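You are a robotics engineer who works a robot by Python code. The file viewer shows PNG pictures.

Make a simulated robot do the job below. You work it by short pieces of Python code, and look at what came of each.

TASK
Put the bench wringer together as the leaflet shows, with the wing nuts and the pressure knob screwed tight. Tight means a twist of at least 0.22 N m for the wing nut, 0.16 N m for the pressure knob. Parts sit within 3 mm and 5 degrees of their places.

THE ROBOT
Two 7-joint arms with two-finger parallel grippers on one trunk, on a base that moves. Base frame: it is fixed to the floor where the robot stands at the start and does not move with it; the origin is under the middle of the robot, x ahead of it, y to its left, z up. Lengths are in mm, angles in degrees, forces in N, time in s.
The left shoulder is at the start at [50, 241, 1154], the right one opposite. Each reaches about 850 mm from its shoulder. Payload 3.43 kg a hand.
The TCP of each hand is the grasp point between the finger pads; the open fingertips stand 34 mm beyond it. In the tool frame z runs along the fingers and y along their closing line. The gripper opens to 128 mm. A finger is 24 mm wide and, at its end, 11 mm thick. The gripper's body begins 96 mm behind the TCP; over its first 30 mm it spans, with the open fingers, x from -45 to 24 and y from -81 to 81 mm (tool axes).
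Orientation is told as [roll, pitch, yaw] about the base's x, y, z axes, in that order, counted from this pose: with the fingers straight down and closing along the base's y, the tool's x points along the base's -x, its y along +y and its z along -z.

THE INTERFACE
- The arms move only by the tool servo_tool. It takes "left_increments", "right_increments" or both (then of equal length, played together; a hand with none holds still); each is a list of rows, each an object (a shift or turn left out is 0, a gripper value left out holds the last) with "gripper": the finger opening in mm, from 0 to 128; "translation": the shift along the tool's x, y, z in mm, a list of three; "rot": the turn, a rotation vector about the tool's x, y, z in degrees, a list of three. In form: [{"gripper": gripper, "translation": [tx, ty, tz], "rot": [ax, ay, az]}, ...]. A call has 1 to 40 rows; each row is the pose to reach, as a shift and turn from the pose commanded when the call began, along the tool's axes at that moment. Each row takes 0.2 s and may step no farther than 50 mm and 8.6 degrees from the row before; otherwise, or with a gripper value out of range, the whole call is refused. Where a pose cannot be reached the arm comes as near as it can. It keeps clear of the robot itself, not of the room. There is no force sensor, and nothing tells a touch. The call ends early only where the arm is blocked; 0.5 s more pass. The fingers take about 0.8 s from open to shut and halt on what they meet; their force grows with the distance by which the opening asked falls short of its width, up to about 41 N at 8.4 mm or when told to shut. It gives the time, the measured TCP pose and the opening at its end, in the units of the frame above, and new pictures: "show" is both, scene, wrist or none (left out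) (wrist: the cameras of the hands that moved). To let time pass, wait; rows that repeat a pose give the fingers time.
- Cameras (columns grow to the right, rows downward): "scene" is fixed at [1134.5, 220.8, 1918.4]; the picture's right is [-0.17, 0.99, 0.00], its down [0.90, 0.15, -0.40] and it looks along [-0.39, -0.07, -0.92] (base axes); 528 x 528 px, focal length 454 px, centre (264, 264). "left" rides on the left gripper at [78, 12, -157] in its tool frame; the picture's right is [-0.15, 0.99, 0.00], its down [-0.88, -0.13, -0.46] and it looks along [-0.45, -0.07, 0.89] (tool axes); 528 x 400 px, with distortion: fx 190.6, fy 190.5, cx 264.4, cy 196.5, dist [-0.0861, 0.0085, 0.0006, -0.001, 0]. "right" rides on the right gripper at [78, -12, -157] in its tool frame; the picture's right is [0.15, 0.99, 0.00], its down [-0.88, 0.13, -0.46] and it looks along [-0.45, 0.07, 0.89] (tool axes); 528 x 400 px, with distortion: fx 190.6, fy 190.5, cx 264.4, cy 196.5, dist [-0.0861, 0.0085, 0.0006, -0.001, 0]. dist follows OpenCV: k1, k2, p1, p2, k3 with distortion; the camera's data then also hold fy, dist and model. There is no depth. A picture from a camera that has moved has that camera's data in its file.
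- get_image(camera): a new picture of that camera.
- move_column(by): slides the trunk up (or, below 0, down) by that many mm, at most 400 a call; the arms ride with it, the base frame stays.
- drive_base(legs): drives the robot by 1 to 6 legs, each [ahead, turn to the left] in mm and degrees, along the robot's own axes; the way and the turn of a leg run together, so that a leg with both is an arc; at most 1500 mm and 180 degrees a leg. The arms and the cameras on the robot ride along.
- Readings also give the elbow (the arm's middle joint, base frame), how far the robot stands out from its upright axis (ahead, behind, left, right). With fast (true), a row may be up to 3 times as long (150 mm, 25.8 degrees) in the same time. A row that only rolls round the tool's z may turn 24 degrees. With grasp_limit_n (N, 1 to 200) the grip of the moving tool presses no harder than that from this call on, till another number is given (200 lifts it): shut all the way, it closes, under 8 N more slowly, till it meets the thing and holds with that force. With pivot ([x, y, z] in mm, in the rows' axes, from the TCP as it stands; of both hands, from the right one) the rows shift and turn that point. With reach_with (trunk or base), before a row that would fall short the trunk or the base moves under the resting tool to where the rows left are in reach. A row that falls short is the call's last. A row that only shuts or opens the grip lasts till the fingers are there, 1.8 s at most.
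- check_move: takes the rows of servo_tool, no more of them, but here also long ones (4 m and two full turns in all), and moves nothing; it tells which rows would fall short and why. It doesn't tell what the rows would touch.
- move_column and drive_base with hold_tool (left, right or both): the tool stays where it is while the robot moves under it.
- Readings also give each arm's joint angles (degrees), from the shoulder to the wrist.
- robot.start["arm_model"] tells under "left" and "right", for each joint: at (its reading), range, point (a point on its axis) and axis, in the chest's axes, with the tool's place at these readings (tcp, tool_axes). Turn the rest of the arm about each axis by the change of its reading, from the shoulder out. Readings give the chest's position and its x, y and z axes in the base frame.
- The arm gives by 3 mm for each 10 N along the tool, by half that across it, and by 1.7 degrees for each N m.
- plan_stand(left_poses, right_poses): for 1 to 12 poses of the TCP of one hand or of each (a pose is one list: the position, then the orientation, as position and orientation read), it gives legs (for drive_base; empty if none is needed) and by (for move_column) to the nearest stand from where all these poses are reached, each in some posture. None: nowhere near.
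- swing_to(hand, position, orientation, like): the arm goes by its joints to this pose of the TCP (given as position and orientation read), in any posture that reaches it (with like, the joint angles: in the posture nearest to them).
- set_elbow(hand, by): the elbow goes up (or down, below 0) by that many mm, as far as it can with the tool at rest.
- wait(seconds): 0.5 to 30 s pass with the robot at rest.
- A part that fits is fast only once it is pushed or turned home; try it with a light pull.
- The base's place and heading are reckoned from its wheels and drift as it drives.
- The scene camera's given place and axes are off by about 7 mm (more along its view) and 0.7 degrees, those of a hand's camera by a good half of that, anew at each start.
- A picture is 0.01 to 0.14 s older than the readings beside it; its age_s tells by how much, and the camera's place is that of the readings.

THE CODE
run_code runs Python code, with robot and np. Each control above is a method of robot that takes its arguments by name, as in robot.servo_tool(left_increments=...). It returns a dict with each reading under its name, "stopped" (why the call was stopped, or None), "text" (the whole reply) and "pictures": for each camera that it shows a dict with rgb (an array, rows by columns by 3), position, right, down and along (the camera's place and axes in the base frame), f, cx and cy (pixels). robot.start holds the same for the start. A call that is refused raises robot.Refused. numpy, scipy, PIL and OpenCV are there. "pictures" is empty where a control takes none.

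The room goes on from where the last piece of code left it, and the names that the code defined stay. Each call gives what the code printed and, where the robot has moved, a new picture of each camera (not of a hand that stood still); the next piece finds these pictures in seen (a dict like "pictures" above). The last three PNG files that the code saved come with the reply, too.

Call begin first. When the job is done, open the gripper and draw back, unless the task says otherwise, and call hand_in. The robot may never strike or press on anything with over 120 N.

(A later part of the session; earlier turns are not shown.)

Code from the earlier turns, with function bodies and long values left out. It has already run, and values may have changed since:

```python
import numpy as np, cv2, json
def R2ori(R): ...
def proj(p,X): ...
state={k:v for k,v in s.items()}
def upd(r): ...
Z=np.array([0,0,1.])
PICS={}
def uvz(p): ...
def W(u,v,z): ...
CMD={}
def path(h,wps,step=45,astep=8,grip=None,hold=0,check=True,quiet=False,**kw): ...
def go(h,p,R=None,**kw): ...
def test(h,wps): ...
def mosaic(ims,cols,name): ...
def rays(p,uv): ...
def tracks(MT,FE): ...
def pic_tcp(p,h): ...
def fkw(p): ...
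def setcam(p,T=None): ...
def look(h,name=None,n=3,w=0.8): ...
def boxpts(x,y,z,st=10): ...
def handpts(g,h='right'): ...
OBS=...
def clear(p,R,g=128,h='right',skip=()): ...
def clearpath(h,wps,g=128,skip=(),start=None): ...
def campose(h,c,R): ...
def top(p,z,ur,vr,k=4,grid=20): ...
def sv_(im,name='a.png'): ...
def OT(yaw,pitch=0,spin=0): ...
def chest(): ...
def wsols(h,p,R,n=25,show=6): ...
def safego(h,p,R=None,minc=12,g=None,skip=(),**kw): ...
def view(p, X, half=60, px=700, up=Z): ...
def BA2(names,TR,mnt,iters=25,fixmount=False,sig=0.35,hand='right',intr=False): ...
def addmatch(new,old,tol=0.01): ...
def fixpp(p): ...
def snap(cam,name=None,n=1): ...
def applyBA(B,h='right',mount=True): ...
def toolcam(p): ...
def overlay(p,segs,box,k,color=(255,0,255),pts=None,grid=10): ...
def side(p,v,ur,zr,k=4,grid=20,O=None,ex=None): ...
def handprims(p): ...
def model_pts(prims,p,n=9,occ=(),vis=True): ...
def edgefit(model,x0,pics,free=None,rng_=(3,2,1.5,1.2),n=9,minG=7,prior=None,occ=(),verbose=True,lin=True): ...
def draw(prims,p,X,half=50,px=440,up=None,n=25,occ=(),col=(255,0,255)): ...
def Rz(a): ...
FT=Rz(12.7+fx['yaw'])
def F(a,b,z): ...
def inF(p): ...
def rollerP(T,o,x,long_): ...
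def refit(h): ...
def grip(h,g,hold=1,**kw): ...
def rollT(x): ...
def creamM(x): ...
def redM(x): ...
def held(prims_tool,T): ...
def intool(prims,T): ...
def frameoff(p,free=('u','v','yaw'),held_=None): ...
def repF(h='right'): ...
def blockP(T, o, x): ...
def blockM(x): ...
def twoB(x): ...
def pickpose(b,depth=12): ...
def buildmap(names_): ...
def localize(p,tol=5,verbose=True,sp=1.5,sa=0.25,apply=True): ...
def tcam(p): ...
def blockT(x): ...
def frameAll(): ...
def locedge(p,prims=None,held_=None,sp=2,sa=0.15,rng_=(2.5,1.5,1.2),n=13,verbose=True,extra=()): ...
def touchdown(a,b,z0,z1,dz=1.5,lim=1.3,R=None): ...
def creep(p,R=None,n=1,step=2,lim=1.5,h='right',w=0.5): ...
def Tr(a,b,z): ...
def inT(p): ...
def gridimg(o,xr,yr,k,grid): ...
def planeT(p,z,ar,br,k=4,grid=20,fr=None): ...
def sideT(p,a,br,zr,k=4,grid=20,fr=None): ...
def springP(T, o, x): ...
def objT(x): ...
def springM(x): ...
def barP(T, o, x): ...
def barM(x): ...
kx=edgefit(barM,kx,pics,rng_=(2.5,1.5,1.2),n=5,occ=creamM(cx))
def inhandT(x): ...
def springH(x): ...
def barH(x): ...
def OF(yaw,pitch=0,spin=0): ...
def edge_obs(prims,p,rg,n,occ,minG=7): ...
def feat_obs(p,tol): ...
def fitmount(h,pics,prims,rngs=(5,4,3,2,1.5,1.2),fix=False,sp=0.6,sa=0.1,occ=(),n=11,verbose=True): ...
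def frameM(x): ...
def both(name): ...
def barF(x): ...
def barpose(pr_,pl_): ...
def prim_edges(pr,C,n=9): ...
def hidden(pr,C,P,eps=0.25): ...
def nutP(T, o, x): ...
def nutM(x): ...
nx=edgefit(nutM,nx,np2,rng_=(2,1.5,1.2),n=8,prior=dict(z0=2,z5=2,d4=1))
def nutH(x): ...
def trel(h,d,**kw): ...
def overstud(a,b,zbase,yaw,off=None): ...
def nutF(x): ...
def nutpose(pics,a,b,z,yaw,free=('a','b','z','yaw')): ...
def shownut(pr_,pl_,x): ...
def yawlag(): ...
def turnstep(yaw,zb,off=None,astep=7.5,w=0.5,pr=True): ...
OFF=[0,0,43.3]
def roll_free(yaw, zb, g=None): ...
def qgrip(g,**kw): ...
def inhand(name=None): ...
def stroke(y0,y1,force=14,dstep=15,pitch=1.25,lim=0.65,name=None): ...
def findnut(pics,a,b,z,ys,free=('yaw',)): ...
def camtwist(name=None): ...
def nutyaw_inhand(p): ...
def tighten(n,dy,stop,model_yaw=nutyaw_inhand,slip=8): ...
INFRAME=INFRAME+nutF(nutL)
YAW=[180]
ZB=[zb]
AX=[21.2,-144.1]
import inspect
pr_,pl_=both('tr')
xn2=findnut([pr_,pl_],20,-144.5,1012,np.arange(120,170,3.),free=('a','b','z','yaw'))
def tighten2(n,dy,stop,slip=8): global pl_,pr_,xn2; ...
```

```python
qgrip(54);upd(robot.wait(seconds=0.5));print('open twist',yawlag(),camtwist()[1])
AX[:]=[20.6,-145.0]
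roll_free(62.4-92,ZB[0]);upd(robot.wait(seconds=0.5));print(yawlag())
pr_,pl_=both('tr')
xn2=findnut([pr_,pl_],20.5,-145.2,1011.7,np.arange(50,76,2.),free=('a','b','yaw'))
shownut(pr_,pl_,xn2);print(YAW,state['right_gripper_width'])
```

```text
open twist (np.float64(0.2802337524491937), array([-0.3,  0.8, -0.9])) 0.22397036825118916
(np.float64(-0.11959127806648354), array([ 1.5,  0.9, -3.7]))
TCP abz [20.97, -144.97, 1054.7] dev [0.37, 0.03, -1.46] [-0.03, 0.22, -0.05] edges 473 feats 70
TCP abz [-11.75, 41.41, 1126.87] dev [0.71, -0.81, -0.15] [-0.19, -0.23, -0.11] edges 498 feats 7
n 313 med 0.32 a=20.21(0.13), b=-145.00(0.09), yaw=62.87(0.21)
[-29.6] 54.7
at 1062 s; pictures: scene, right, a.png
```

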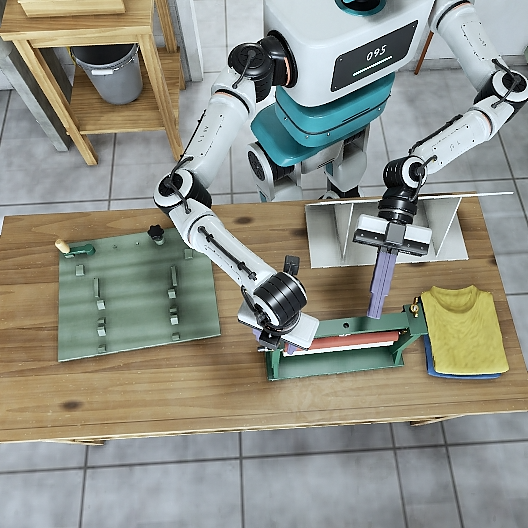

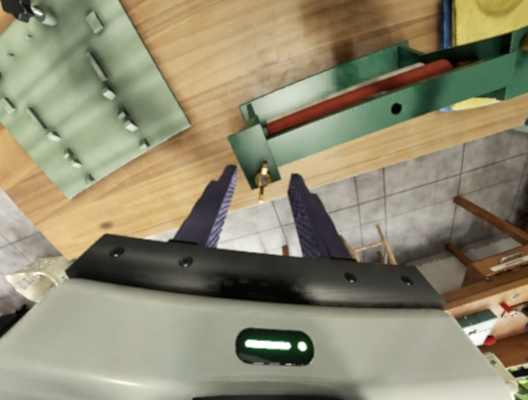

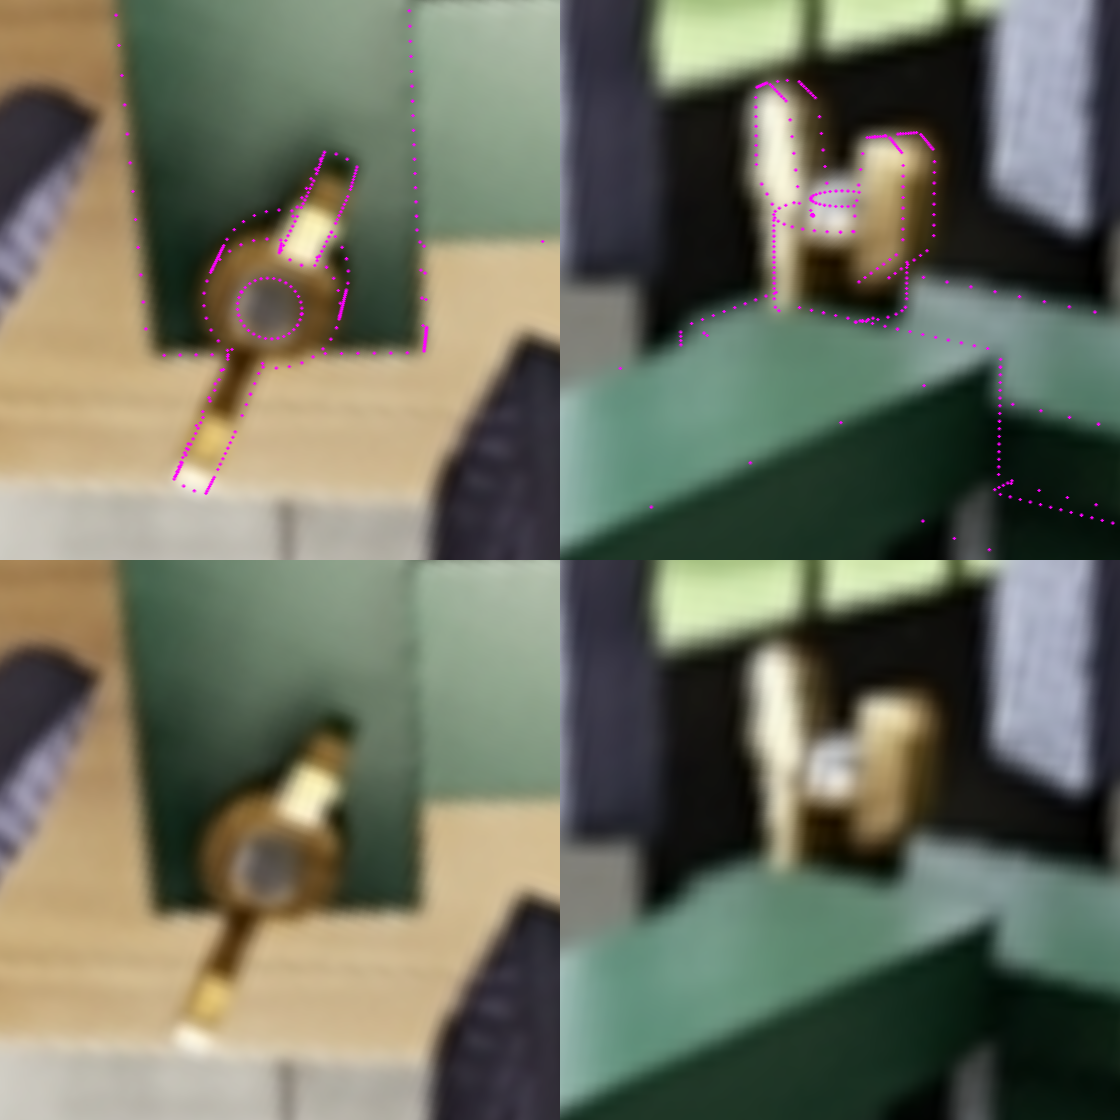

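```python
import io,contextlib
def drive_nut(n,dy,stop,a,b,ny):
    global xn2,pr_,pl_
    for i in range(n):
        yl,l=turnstep(YAW[0]-dy,ZB[0],OFF,pr=False)
        pr_=look('right','tq',4,w=0.5)
        tw=fitmount('right',[pr_],frameAll(),rngs=(2,1.2),fix=True,sp=0.8,sa=0.4,verbose=False,occ=nutF(dict(nx,a=a,b=b,z=1011.7,yaw=ny,tilt=0,roll=0)))[11]
        with contextlib.redirect_stdout(io.StringIO()):
            xn2=findnut([pr_],a,b,1011.7,np.arange(ny-dy-4,ny+4,1.5),free=('a','b','yaw'))
        ny=xn2['yaw']
        print(f"hand {YAW[0]:.1f} twist read {yl:.2f} cam {tw:.2f}  nut {ny:.1f} (rel {(ny-YAW[0])%180:.1f}) grip {state['right_gripper_width']} j7 {state['right_joint angles'][6]} lag",l)
        if (yl+tw)/2>stop:break
    return ny
print(qgrip(22,grasp_limit_n=200))
ny=drive_nut(12,4,0.9,20.2,-145,62.9)
```

```text
22.6
hand -33.6 twist read -0.02 cam 0.03  nut 62.4 (rel 96.0) grip 22.6 j7 68.7 lag [ 1.4  0.8 -3.6]
hand -37.6 twist read 0.08 cam 0.07  nut 62.5 (rel 100.1) grip 22.6 j7 72.8 lag [-1.5  0.1 -2.9]
hand -41.6 twist read 0.18 cam 0.15  nut 62.1 (rel 103.7) grip 22.6 j7 76.5 lag [ 0.8  0.9 -2.9]
hand -45.6 twist read 0.18 cam 0.12  nut 62.1 (rel 107.7) grip 22.6 j7 80.4 lag [ 0.9  0.7 -2.9]
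hand -49.6 twist read 0.28 cam 0.11  nut 62.6 (rel 112.2) grip 22.6 j7 84.5 lag [ 0.1  0.5 -2.5]
hand -53.6 twist read 0.38 cam 0.20  nut 62.3 (rel 115.9) grip 22.6 j7 88.5 lag [-0.6  0.8 -2.1]
hand -57.6 twist read 0.28 cam 0.22  nut 62.2 (rel 119.8) grip 22.6 j7 92.5 lag [-0.5  1.  -2.1]
hand -61.6 twist read 0.28 cam 0.24  nut 62.0 (rel 123.6) grip 22.6 j7 96.4 lag [-0.5  1.  -2.1]
hand -65.6 twist read 0.18 cam 0.06  nut 62.0 (rel 127.6) grip 22.7 j7 100.6 lag [-0.7  0.8 -2. ]
hand -69.6 twist read 0.68 cam 0.45  nut 60.8 (rel 130.4) grip 24.6 j7 104.2 lag [-0.7  0.8 -2. ]
hand -73.6 twist read 1.08 cam 0.82  nut 57.7 (rel 131.3) grip 24.3 j7 107.8 lag [-0.7  0.8 -2. ]
at 1080 s; pictures: scene, right
```

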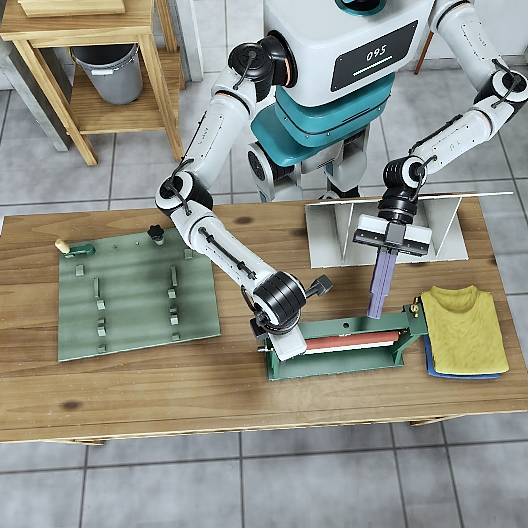

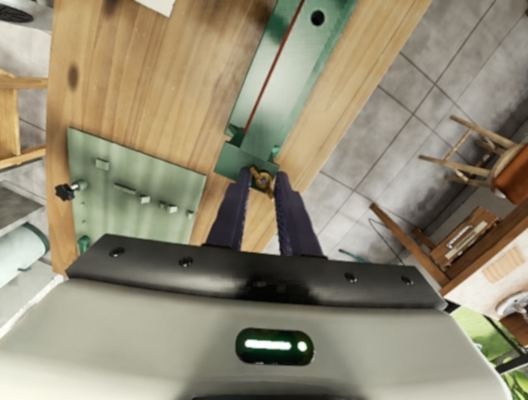

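```python
ny=drive_nut(3,3,1.1,20.2,-145,ny)
```

```text
hand -76.6 twist read 1.18 cam 0.86  nut 54.9 (rel 131.5) grip 24.7 j7 110.6 lag [-0.6  0.8 -2. ]
hand -79.6 twist read 0.78 cam 0.62  nut 51.8 (rel 131.4) grip 24.8 j7 114.1 lag [-0.7  0.8 -2.1]
hand -82.6 twist read 0.68 cam 0.56  nut 49.2 (rel 131.8) grip 24.8 j7 117.4 lag [-0.6  0.9 -2.1]
at 1085 s; pictures: scene, right
```

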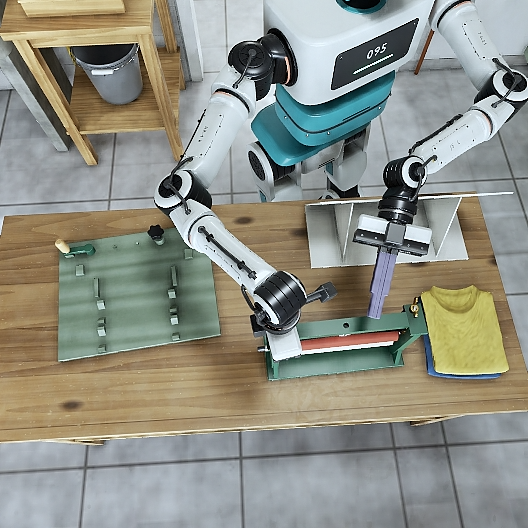

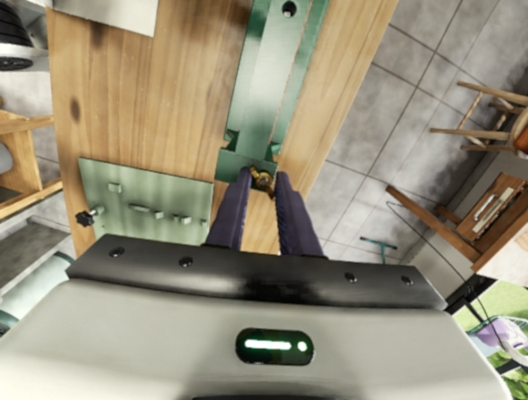

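```python
ny=drive_nut(7,4,1.15,20.2,-145,ny)
```

```text
hand -86.6 twist read 0.88 cam 0.63  nut 44.9 (rel 131.5) grip 24.8 j7 121.2 lag [-0.6  0.9 -2.1]
hand -90.6 twist read 0.98 cam 0.81  nut 41.1 (rel 131.7) grip 24.8 j7 125.0 lag [-0.6  0.9 -2.1]
hand -94.6 twist read 0.98 cam 0.74  nut 37.6 (rel 132.2) grip 24.8 j7 129.1 lag [-0.6  1.  -2.1]
hand -98.6 twist read 1.18 cam 0.92  nut 33.8 (rel 132.4) grip 24.9 j7 132.8 lag [-0.6  1.  -2.1]
hand -102.6 twist read 1.08 cam 0.83  nut 29.9 (rel 132.5) grip 25.2 j7 137.1 lag [-0.6  1.1 -2.1]
hand -106.6 twist read 1.18 cam 0.88  nut 25.8 (rel 132.4) grip 25.2 j7 141.0 lag [-0.6  1.1 -2.1]
hand -110.6 twist read 1.18 cam 0.95  nut 22.7 (rel 133.3) grip 25.2 j7 144.9 lag [-0.6  1.1 -2.1]
at 1095 s; pictures: scene, right
```

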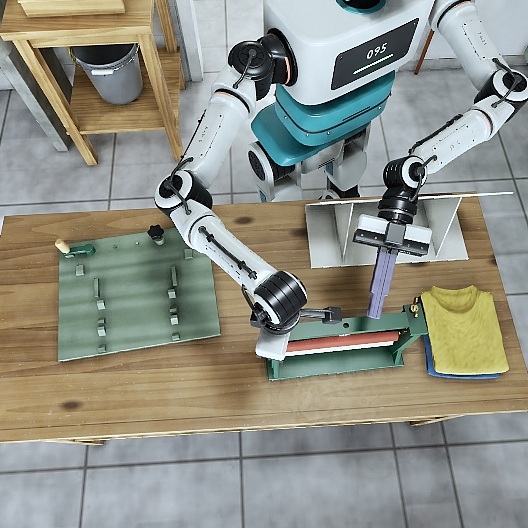

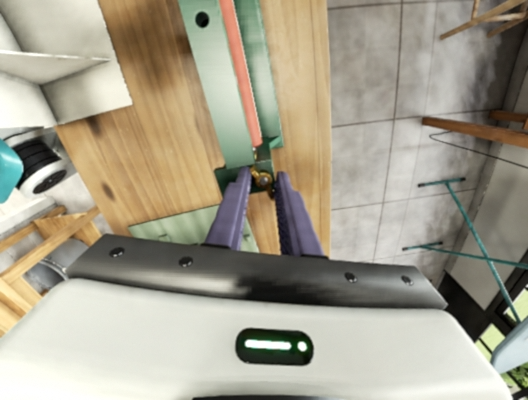

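```python
NUTR=22.7
turnstep(YAW[0]+14,ZB[0],OFF);qgrip(54)
go('right',CMD['right'][0]+Z*75,None)
print(inF(CMD['left'][0]),R2ori(CMD['left'][1]),state['left_joint angles'])
print(OBS)
print(len(INFRAME),[ (pr[0],np.round(inF(pr[2]),1).tolist()) for pr in INFRAME])
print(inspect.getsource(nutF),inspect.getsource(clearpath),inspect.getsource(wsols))
pL,RL=campose('left',F(-168,305,1092),OF(-3,-70));print(inF(pL),R2ori(RL))
```

```text
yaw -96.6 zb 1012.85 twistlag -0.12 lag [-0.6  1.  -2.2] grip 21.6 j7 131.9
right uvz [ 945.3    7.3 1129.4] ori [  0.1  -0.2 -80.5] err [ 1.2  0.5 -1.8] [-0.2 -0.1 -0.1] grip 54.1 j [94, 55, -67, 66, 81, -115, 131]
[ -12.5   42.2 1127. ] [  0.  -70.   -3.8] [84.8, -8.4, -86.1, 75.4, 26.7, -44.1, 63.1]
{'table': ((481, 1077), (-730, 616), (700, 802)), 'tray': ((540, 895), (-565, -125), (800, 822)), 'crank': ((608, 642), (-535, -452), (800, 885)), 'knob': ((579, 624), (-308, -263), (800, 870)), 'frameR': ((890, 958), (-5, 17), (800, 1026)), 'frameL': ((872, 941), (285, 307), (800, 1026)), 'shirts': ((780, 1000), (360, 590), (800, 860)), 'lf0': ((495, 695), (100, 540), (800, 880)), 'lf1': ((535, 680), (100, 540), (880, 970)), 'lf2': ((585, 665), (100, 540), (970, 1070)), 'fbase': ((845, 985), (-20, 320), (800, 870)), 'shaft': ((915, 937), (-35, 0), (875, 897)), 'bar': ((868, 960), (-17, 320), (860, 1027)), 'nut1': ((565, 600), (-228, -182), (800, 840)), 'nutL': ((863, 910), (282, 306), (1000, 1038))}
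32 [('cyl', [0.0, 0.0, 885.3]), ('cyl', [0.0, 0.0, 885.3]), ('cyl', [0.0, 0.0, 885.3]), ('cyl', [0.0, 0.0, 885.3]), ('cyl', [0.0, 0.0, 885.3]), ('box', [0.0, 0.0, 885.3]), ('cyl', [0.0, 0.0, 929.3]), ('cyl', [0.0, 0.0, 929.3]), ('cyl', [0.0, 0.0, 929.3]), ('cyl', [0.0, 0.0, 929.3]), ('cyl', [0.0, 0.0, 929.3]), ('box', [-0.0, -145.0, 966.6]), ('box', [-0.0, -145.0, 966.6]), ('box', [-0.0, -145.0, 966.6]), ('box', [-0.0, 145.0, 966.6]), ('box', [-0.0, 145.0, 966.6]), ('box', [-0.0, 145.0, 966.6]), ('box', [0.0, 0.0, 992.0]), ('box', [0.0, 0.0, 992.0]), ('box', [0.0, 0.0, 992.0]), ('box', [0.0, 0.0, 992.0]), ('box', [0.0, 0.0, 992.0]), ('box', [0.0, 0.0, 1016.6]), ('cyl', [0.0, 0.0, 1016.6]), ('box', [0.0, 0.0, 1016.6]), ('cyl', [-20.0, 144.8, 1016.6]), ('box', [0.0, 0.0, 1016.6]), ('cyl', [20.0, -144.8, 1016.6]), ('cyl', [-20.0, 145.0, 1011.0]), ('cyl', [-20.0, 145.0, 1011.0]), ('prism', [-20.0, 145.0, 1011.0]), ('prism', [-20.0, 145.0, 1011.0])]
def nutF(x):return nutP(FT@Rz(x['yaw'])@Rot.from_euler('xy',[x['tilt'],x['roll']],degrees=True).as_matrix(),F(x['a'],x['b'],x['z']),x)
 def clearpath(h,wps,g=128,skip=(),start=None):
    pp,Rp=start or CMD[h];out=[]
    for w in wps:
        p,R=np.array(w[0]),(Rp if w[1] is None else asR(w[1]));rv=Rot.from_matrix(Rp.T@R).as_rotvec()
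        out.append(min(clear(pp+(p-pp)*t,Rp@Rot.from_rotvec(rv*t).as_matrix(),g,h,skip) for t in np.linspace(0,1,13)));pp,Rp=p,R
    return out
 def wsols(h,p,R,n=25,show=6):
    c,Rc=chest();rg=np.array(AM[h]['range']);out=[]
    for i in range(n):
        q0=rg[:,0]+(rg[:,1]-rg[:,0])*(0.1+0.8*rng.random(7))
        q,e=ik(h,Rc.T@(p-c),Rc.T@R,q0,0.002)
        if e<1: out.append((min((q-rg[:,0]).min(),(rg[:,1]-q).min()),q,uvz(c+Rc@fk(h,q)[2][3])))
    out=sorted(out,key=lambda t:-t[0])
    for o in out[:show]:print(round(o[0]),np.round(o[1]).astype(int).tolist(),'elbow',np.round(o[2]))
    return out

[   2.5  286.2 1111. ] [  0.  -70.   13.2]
at 1099 s; pictures: scene, right
```

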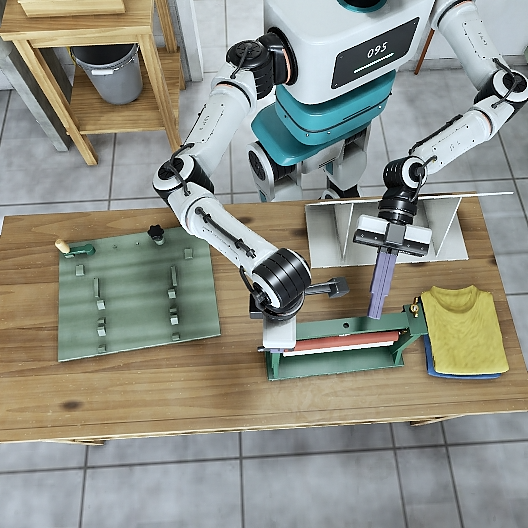

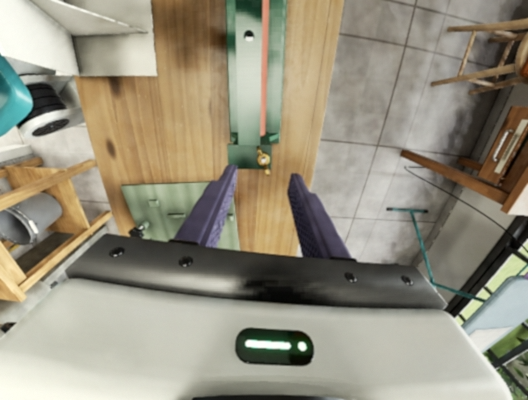

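```python
INFRAME+=nutF(dict(nx,a=20.1,b=-145,z=1011.3,yaw=NUTR,tilt=0,roll=0))
c=uvz(F(20,-145,0));OBS['nutR']=((c[0]-22,c[0]+22),(c[1]-22,c[1]+22),(1000,1038));OBS.pop('nut1',None)
wl=[(F(-10,120,1140),OF(-15,-70)),(F(0,240,1135),OF(-5,-70)),(pL,RL)]
print(clearpath('left',wl,0));print(test('left',wl))
pr1,Rr1=overstud(-20,145,1085,-17,OFF)
wr=[(overstud(20,-145,1088,-17,OFF)),(pr1,Rr1),overstud(-20,145,1013,-17,OFF),overstud(-20,145,1013,-100,OFF)]
print(clearpath('right',wr[:2],54));print(test('right',wr[:1]))
```

```text
[(29, 'lf2'), (33, 'lf2'), (15, 'lf2')]
every row is in reach
[(59, 'nutR'), (57, 'nutL')]
every row is in reach
at 1099 s; pictures: scene
```

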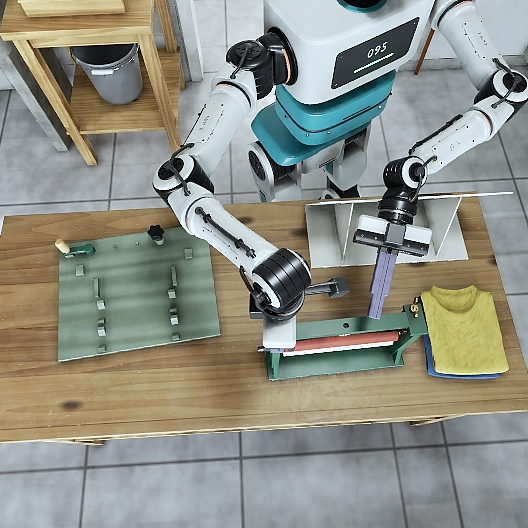

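```python
wl[-1]=(pL+Z*12,RL);print(clearpath('left',wl,0))
path('left',wl)
path('right',wr[:2]);AX[:]=[-20,145];YAW[0]=-17;ZB[0]=1085
print(test('right',wr[2:]))
pr_,pl_=both('tl')
xn2=findnut([pr_,pl_],-20,145,1011.3,np.arange(55,95,2.),free=('a','b','yaw'));shownut(pr_,pl_,xn2)
```

```text
[(29, 'lf2'), (33, 'lf2'), (23, 'lf2')]
left uvz [ 900.4  435.9 1124.1] ori [ -0.1 -69.9  13.2] err [ 0.8 -0.3  1.1] [-0.1  0.1 -0.1] grip 0.1 j [84, 17, -84, 85, 26, -45, 63]
right uvz [ 885.3  295.6 1126.5] ori [-0.3 -0.2 -0.9] err [-0.5  1.7 -1.8] [-0.3 -0.2 -0.1] grip 54.1 j [101, 17, -81, 49, 90, -106, 74]
every row is in reach
TCP abz [-21.51, 145.68, 1128.16] dev [-1.51, 0.68, -0.14] [-0.05, -0.08, 0.02] edges 664 feats 29
TCP abz [3.37, 285.36, 1123.66] dev [0.9, -0.88, 0.65] [-0.02, -0.01, 0.02] edges 369 feats 15
n 241 med 0.27 a=-19.40(0.16), b=144.58(0.09), yaw=75.26(0.28)
at 1106 s; pictures: scene, right, left, a.png
```

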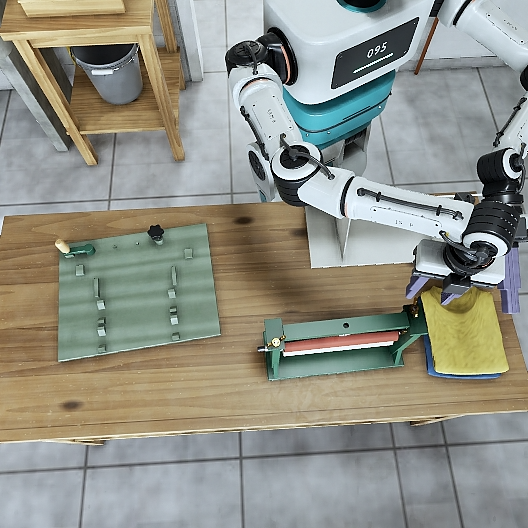

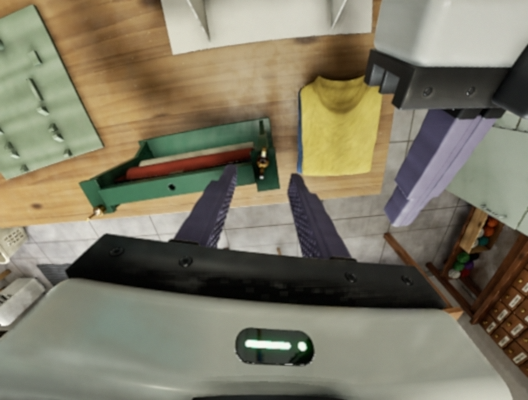

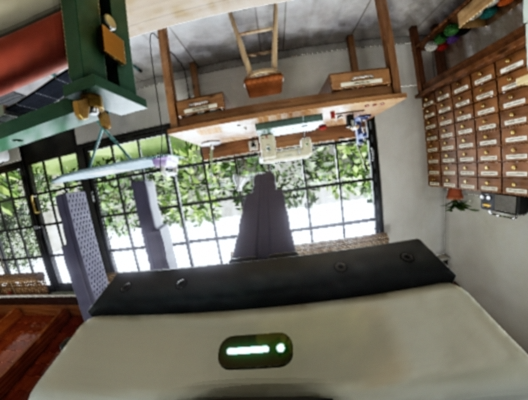

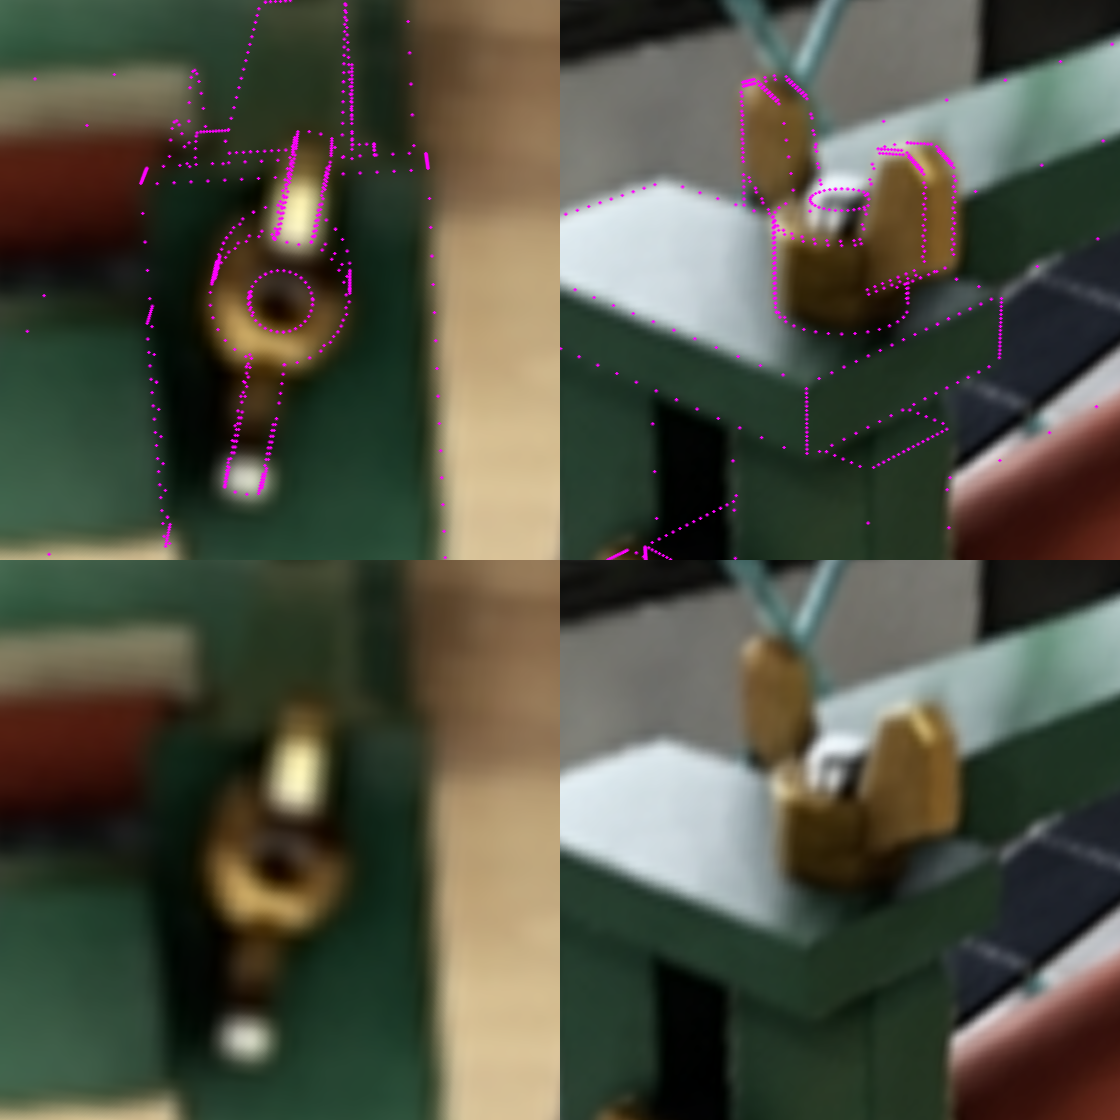

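```python
safego('left',CMD['left'][0]+FT@np.array([10,70,25.]),None)
roll_free(75.3+180-105,1085)
AX[:]=[-19.3,144.8]
go('right',*overstud(*AX,1030,YAW[0],OFF),step=20);ZB[0]=1030
go('right',*overstud(*AX,1013,YAW[0],OFF),step=6);ZB[0]=1013
upd(robot.wait(seconds=0.5));print(yawlag())
pr_=look('right','tq',4);fitmount('right',[pr_],frameAll(),rngs=(2,1.2),fix=True,sp=0.8,sa=0.4)
```

```text
left uvz [ 905.2  506.3 1149. ] ori [  0.1 -69.9  12.9] err [-0.  -0.4  1. ] [ 0.   0.1 -0.2] grip 0.1 j [88, 23, -85, 80, 38, -37, 54]
right uvz [ 885.9  294.4 1068.3] ori [  0.2   0.  166.5] err [-0.7  0.8 -5. ] [-0.2  0.  -0. ] grip 54.1 j [95, 20, -82, 54, 88, -101, -91]
right uvz [ 886.7  294.  1053.6] ori [  0.2   0.  166.5] err [ 0.2  0.3 -2.7] [-0.2  0.  -0. ] grip 54.1 j [93, 20, -82, 55, 87, -100, -91]
(np.float64(-0.019765942933097084), array([ 0.2,  0.3, -2.6]))
TCP abz [-19.49, 144.44, 1055.02] dev [-0.19, -0.36, -1.28] [-0.1, 0.12, -0.09] edges 654 feats 21
at 1112 s; pictures: scene, right, left
```

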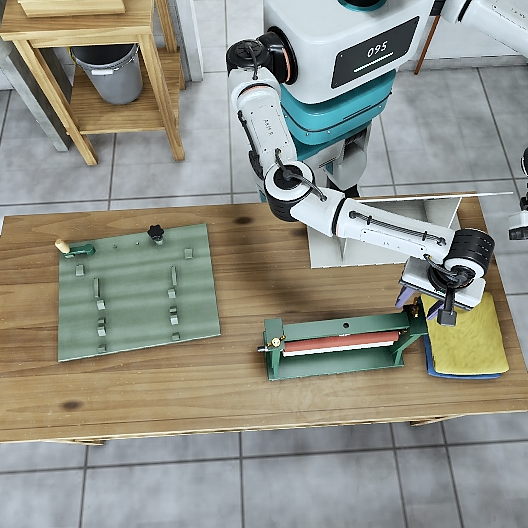

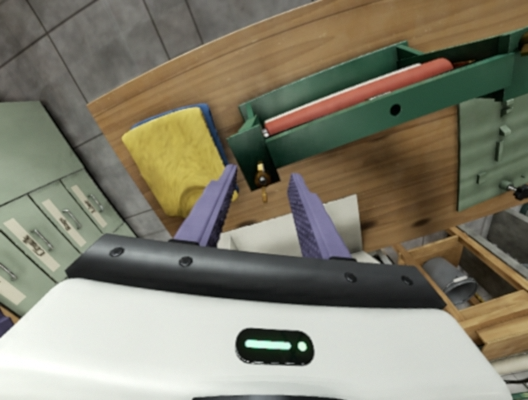

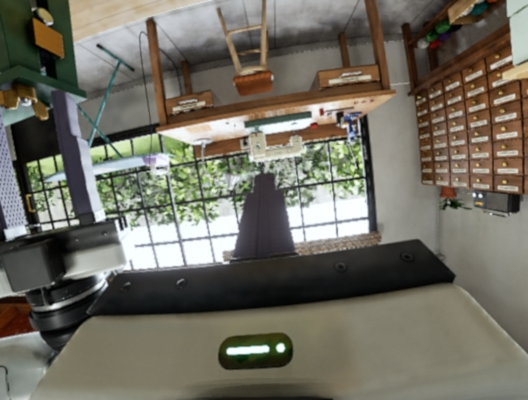

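```python
INFRAME_noL=[pr for pr in INFRAME if not (abs(inF(pr[2])[1]-145)<0.1 and abs(inF(pr[2])[0]+20)<0.1 and abs(inF(pr[2])[2]-1011)<0.1)]
print(len(INFRAME),len(INFRAME_noL));INFRAME[:]=INFRAME_noL
print(qgrip(22,grasp_limit_n=200))
ny=drive_nut(14,4,1.0,-19.6,144.7,75.3)
```

```text
36 32
22.1
hand 146.3 twist read -0.02 cam -0.05  nut 76.0 (rel 109.7) grip 22.1 j7 -86.8 lag [ 0.3  0.3 -2.3]
hand 142.3 twist read -0.02 cam 0.05  nut 75.9 (rel 113.6) grip 22.1 j7 -82.9 lag [-0.2  0.6 -3.5]
hand 138.3 twist read 0.18 cam 0.11  nut 75.6 (rel 117.3) grip 22.1 j7 -78.9 lag [ 0.2 -0.1 -3. ]
hand 134.3 twist read 0.18 cam 0.02  nut 75.1 (rel 120.8) grip 22.1 j7 -75.0 lag [-0.4  0.7 -2.5]
hand 130.3 twist read 0.28 cam 0.10  nut 75.0 (rel 124.7) grip 22.1 j7 -71.0 lag [-0.4  0.6 -2.6]
hand 126.3 twist read 0.48 cam 0.23  nut 74.6 (rel 128.3) grip 23.4 j7 -67.1 lag [-0.5  0.8 -2.5]
hand 122.3 twist read 0.78 cam 0.46  nut 72.7 (rel 130.4) grip 24.2 j7 -63.3 lag [-0.7  0.7 -2.5]
hand 118.3 twist read 0.68 cam 0.32  nut 64.9 (rel 126.6) grip 24.4 j7 -59.1 lag [-0.7  0.7 -2.5]
hand 114.3 twist read 0.68 cam 0.35  nut 64.5 (rel 130.2) grip 24.5 j7 -55.1 lag [-0.7  0.7 -2.5]
hand 110.3 twist read 0.78 cam 0.48  nut 61.6 (rel 131.3) grip 24.4 j7 -51.2 lag [-0.8  0.8 -2.5]
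hand 106.3 twist read 0.88 cam 0.51  nut 57.3 (rel 131.0) grip 24.3 j7 -47.2 lag [-0.8  0.8 -2.5]
hand 102.3 twist read 0.88 cam 0.59  nut 53.9 (rel 131.6) grip 24.3 j7 -43.3 lag [-0.8  0.8 -2.5]
hand 98.3 twist read 1.08 cam 0.78  nut 50.5 (rel 132.2) grip 24.4 j7 -39.4 lag [-0.9  0.8 -2.5]
hand 94.3 twist read 1.08 cam 0.73  nut 46.6 (rel 132.3) grip 24.7 j7 -35.4 lag [-0.9  0.8 -2.5]
at 1135 s; pictures: scene, right
```

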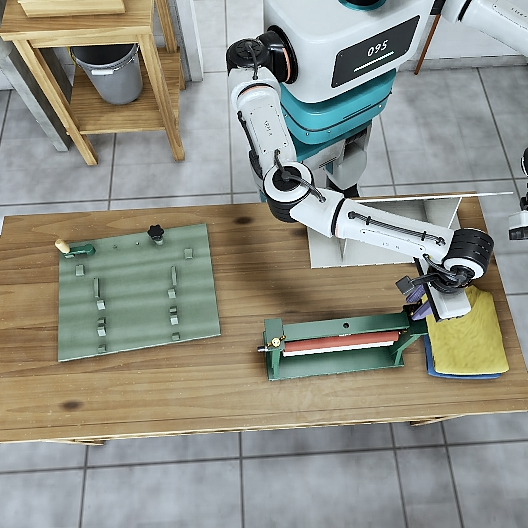

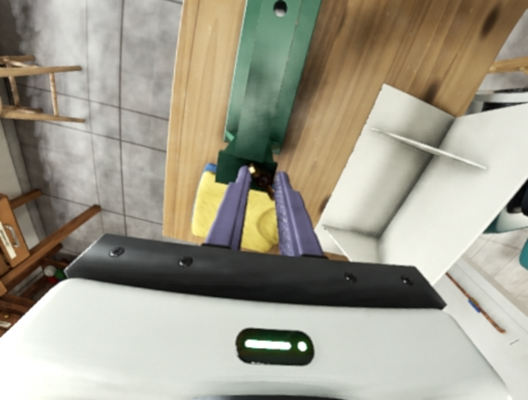

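```python
ny=drive_nut(4,4,1.1,-19.6,144.7,ny)
```

```text
hand 90.3 twist read 1.18 cam 0.91  nut 42.6 (rel 132.3) grip 24.8 j7 -31.5 lag [-0.9  0.8 -2.5]
hand 86.3 twist read 0.98 cam 0.70  nut 38.5 (rel 132.2) grip 25.3 j7 -27.5 lag [-1.   0.9 -2.5]
hand 82.3 twist read 1.18 cam 0.81  nut 34.3 (rel 132.0) grip 25.3 j7 -23.6 lag [-1.   0.9 -2.5]
hand 78.3 twist read 1.38 cam 0.95  nut 31.0 (rel 132.7) grip 25.3 j7 -19.9 lag [-0.9  1.  -2.5]
at 1141 s; pictures: scene, right
```

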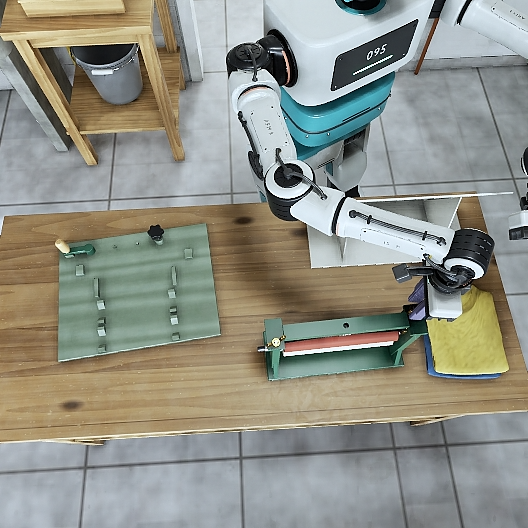

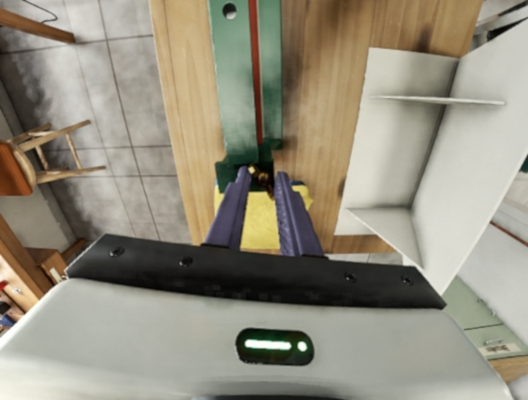

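```python
NUTL=31.0
turnstep(YAW[0]+14,ZB[0],OFF);qgrip(54)
go('right',CMD['right'][0]+Z*80,None);ZB[0]+=80
INFRAME+=nutF(dict(nx,a=-19.8,b=144.8,z=1011.3,yaw=NUTL,tilt=0,roll=0))
c=uvz(F(-20,145,0));OBS['nutL']=((c[0]-22,c[0]+22),(c[1]-22,c[1]+22),(1000,1038))
roll_free(-3.5,ZB[0])
wr=[(F(0,-145,1135),OT(0)),(W(800,-200,1100),OT(0)),(W(680,-300,980),OT(0))]
print(clearpath('right',wr,56));print(test('right',wr))
print([k for k in PICS])
```

```text
yaw 92.3 zb 1013.00 twistlag -0.02 lag [ 0.7 -1.1 -3.1] grip 22.0 j7 -33.1
right uvz [ 886.5  294.9 1132.8] ori [  0.1   0.1 108.5] err [-0.   1.2 -3.5] [-0.1  0.1 -0. ] grip 54.1 j [102, 17, -82, 47, 91, -107, -36]
[(63, 'nutR'), (57, 'nutR'), (88, 'knob')]
every row is in reach
['leaf0', 'lf0', 'lf1', 'lf2', 'lf3', 'lf4', 'lf5', 'lf6', 'lf7', 'lf8', 'ov0', 'S0', 'f0', 'f1', 'f2', 'f3', 'f4', 'f5', 'f6', 'f7', 'f8', 'f9', 't0', 't1', 't2', 't3', 't4', 't5', 't6', 't7', 't8', 't9', 't10', 't11', 't12', 'c0', 'c1', 'c2', 'c3', 'c4', 'c5', 'c6', 'c7', 'c8', 'c9', 'g0', 'g1', 'g2', 'g3', 'g4', 'g5', 'g6', 'g7', 'g8', 'g9', 'g10', 'g11', 'g12', 'g13', 'h0', 'h1', 'h2', 'h3', 'h4', 'h5', 'h6', 'd0', 'd1', 'd2', 'h7', 'h8', 'h9', 'h10', 'k0', 'k1', 'k2', 'k3', 'k4', 'k5', 'k6', 'k7', 'k8', 'k9', 'k10', 'k11', 's0', 's1', 's2', 's3', 's4', 's5', 'b0', 'b1', 'b2', 'b3', 'L0', 'L1', 'L2', 'L3', 'L4', 'L5', 'b4r', 'b4l', 'b5r', 'b5l', 'b6', 'n0', 'n1', 'n2', 'n3', 'n4', 'n5', 'n6', 'n7r', 'n7l', 'n8r', 'n8l', 'n9r', 'n9l', 'n10r', 'n10l', 'n11r', 'n11l', 'n12', 'n13r', 'n13l', 'n14r', 'n14l', 'n15r', 'n15l', 'n16', 'n17', 'tq', 'n18', 'n19', 'n19l', 'n20', 'n21', 'n22', 'n23', 'n24r', 'n24l', 'n25r', 'n25l', 'n26r', 'n26l', 'n27r', 'n27l', 'n28r', 'n28l', 'trr', 'trl', 'tql', 'tlr', 'tll']
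at 1146 s; pictures: scene, right
```

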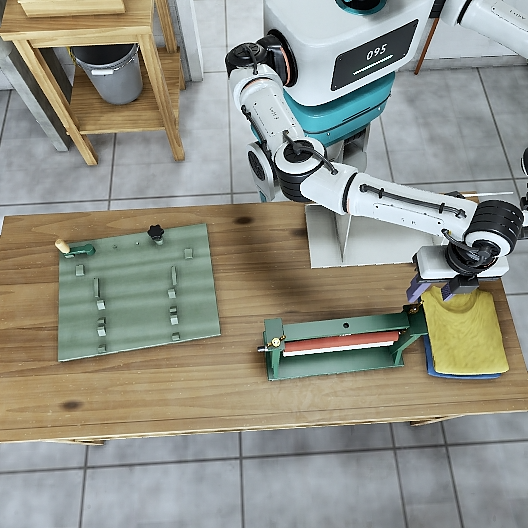

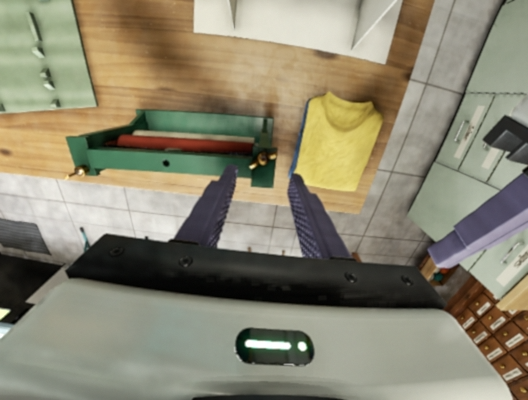

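```python
path('right',wr,grip=62)
p=look('right','p0',4);localize(p)
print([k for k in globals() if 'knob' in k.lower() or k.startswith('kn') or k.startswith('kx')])
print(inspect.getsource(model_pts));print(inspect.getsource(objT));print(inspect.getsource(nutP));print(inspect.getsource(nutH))
```

```text
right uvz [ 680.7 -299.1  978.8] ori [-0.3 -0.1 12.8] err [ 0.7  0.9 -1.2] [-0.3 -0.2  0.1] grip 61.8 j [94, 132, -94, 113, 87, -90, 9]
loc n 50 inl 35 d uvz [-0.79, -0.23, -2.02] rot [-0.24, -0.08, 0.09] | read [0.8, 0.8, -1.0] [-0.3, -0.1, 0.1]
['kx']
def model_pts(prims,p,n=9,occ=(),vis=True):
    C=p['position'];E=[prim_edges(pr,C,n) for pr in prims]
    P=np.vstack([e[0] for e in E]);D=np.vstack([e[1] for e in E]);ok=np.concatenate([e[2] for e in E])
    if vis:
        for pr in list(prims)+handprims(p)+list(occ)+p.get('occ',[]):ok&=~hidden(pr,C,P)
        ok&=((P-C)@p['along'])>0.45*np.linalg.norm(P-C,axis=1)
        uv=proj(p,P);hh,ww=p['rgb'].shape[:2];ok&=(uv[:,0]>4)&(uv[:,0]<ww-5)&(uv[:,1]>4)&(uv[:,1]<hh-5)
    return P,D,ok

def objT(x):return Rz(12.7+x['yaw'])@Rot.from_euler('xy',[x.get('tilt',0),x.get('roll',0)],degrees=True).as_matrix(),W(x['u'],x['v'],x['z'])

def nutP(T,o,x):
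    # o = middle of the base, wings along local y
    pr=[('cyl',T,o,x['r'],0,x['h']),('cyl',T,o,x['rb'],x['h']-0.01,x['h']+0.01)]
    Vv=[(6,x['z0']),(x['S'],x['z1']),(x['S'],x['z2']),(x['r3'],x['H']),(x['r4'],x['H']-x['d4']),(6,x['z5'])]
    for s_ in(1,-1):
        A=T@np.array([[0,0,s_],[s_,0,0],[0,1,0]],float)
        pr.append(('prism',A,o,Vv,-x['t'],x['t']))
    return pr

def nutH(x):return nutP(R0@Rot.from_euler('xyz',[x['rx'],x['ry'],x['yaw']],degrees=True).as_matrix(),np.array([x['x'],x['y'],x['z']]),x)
at 1151 s; pictures: scene, right
```

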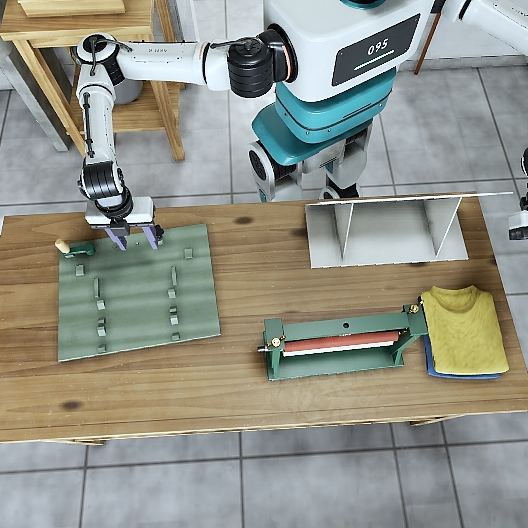

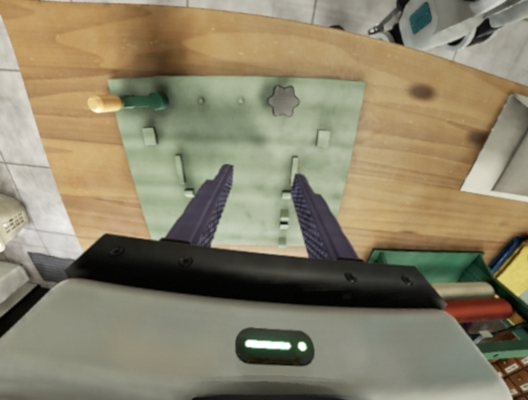

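```python
print(kx, uvz(np.array(state['right_elbow'])))
safego('right',W(668,-287,925),OT(7.1));p1=look('right','p1',4);localize(p1)
K=W(601.5,-285.7,860)
ims=[draw([],PICS[n],K,40,400) for n in ['p0','p1']]
cands=[]
for n,p in PICS.items():
    try:
        d=K-p['position'];dist=np.linalg.norm(d);uv=proj(p,K[None])[0]
        if d@p['along']>0.6*dist and 20<uv[0]<508 and 20<uv[1]<240 and dist<420 and n not in('tq','tql'):cands.append((n,round(dist),round(np.degrees(np.arcsin(-d[2]/dist)))))
    except Exception as e:pass
print(cands)
c2=sorted(cands,key=lambda t:t[2])[:7]
mosaic(ims+[draw([],PICS[n[0]],K-Z*15,45,400) for n in c2],3,'a.png')
```

```text
{'u': np.float64(720.4341193405862), 'v': np.float64(-341.4802687284757), 'z': np.float64(834.9008797844981), 'yaw': np.float64(7.076516328522487), 'w': np.float64(15.101304157723074), 'h': np.float64(15.59941645259131), 'L1': np.float64(127.64062622448971), 'L2': np.float64(163.68520502120637), 'pw': np.float64(31.782019887087728), 'pt': np.float64(5.895863209666325), 'pb': np.float64(15.374143677720246), 'ha': np.float64(19.993962189914516), 'hb': np.float64(144.807747263042), 'r0': 5.2, 'r1': 4.8} [ 377.5 -326.6 1212.5]
right uvz [ 666.9 -286.3  924.1] ori [-0.4  0.  19.6] err [-1.1  0.7 -0.9] [-0.4 -0.1 -0.2] grip 61.8 j [95, 133, -105, 115, 82, -82, 5]
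loc n 42 inl 33 d uvz [-0.47, 0.13, -0.95] rot [-0.29, 0.03, -0.2] | read [-0.9, 0.6, -0.5] [-0.2, -0.0, -0.2]
[('t0', 418, 55), ('t5', 287, 71), ('t6', 349, 51), ('t7', 298, 66), ('t8', 331, 55), ('t9', 339, 53), ('t10', 375, 47), ('t11', 342, 53), ('t12', 279, 78), ('c0', 287, 64), ('c1', 342, 64), ('c2', 367, 37), ('c3', 361, 58), ('c4', 404, 59), ('c6', 305, 12), ('c7', 338, 44), ('c8', 307, 60), ('k7', 245, 52), ('k8', 274, 53), ('s0', 253, 51), ('s2', 297, 57), ('b2', 301, 47), ('n20', 286, 72), ('n21', 217, 50), ('n22', 200, 46), ('n23', 213, 58), ('p0', 270, 85), ('p1', 217, 85)]
at 1153 s; pictures: scene, right, a.png
```

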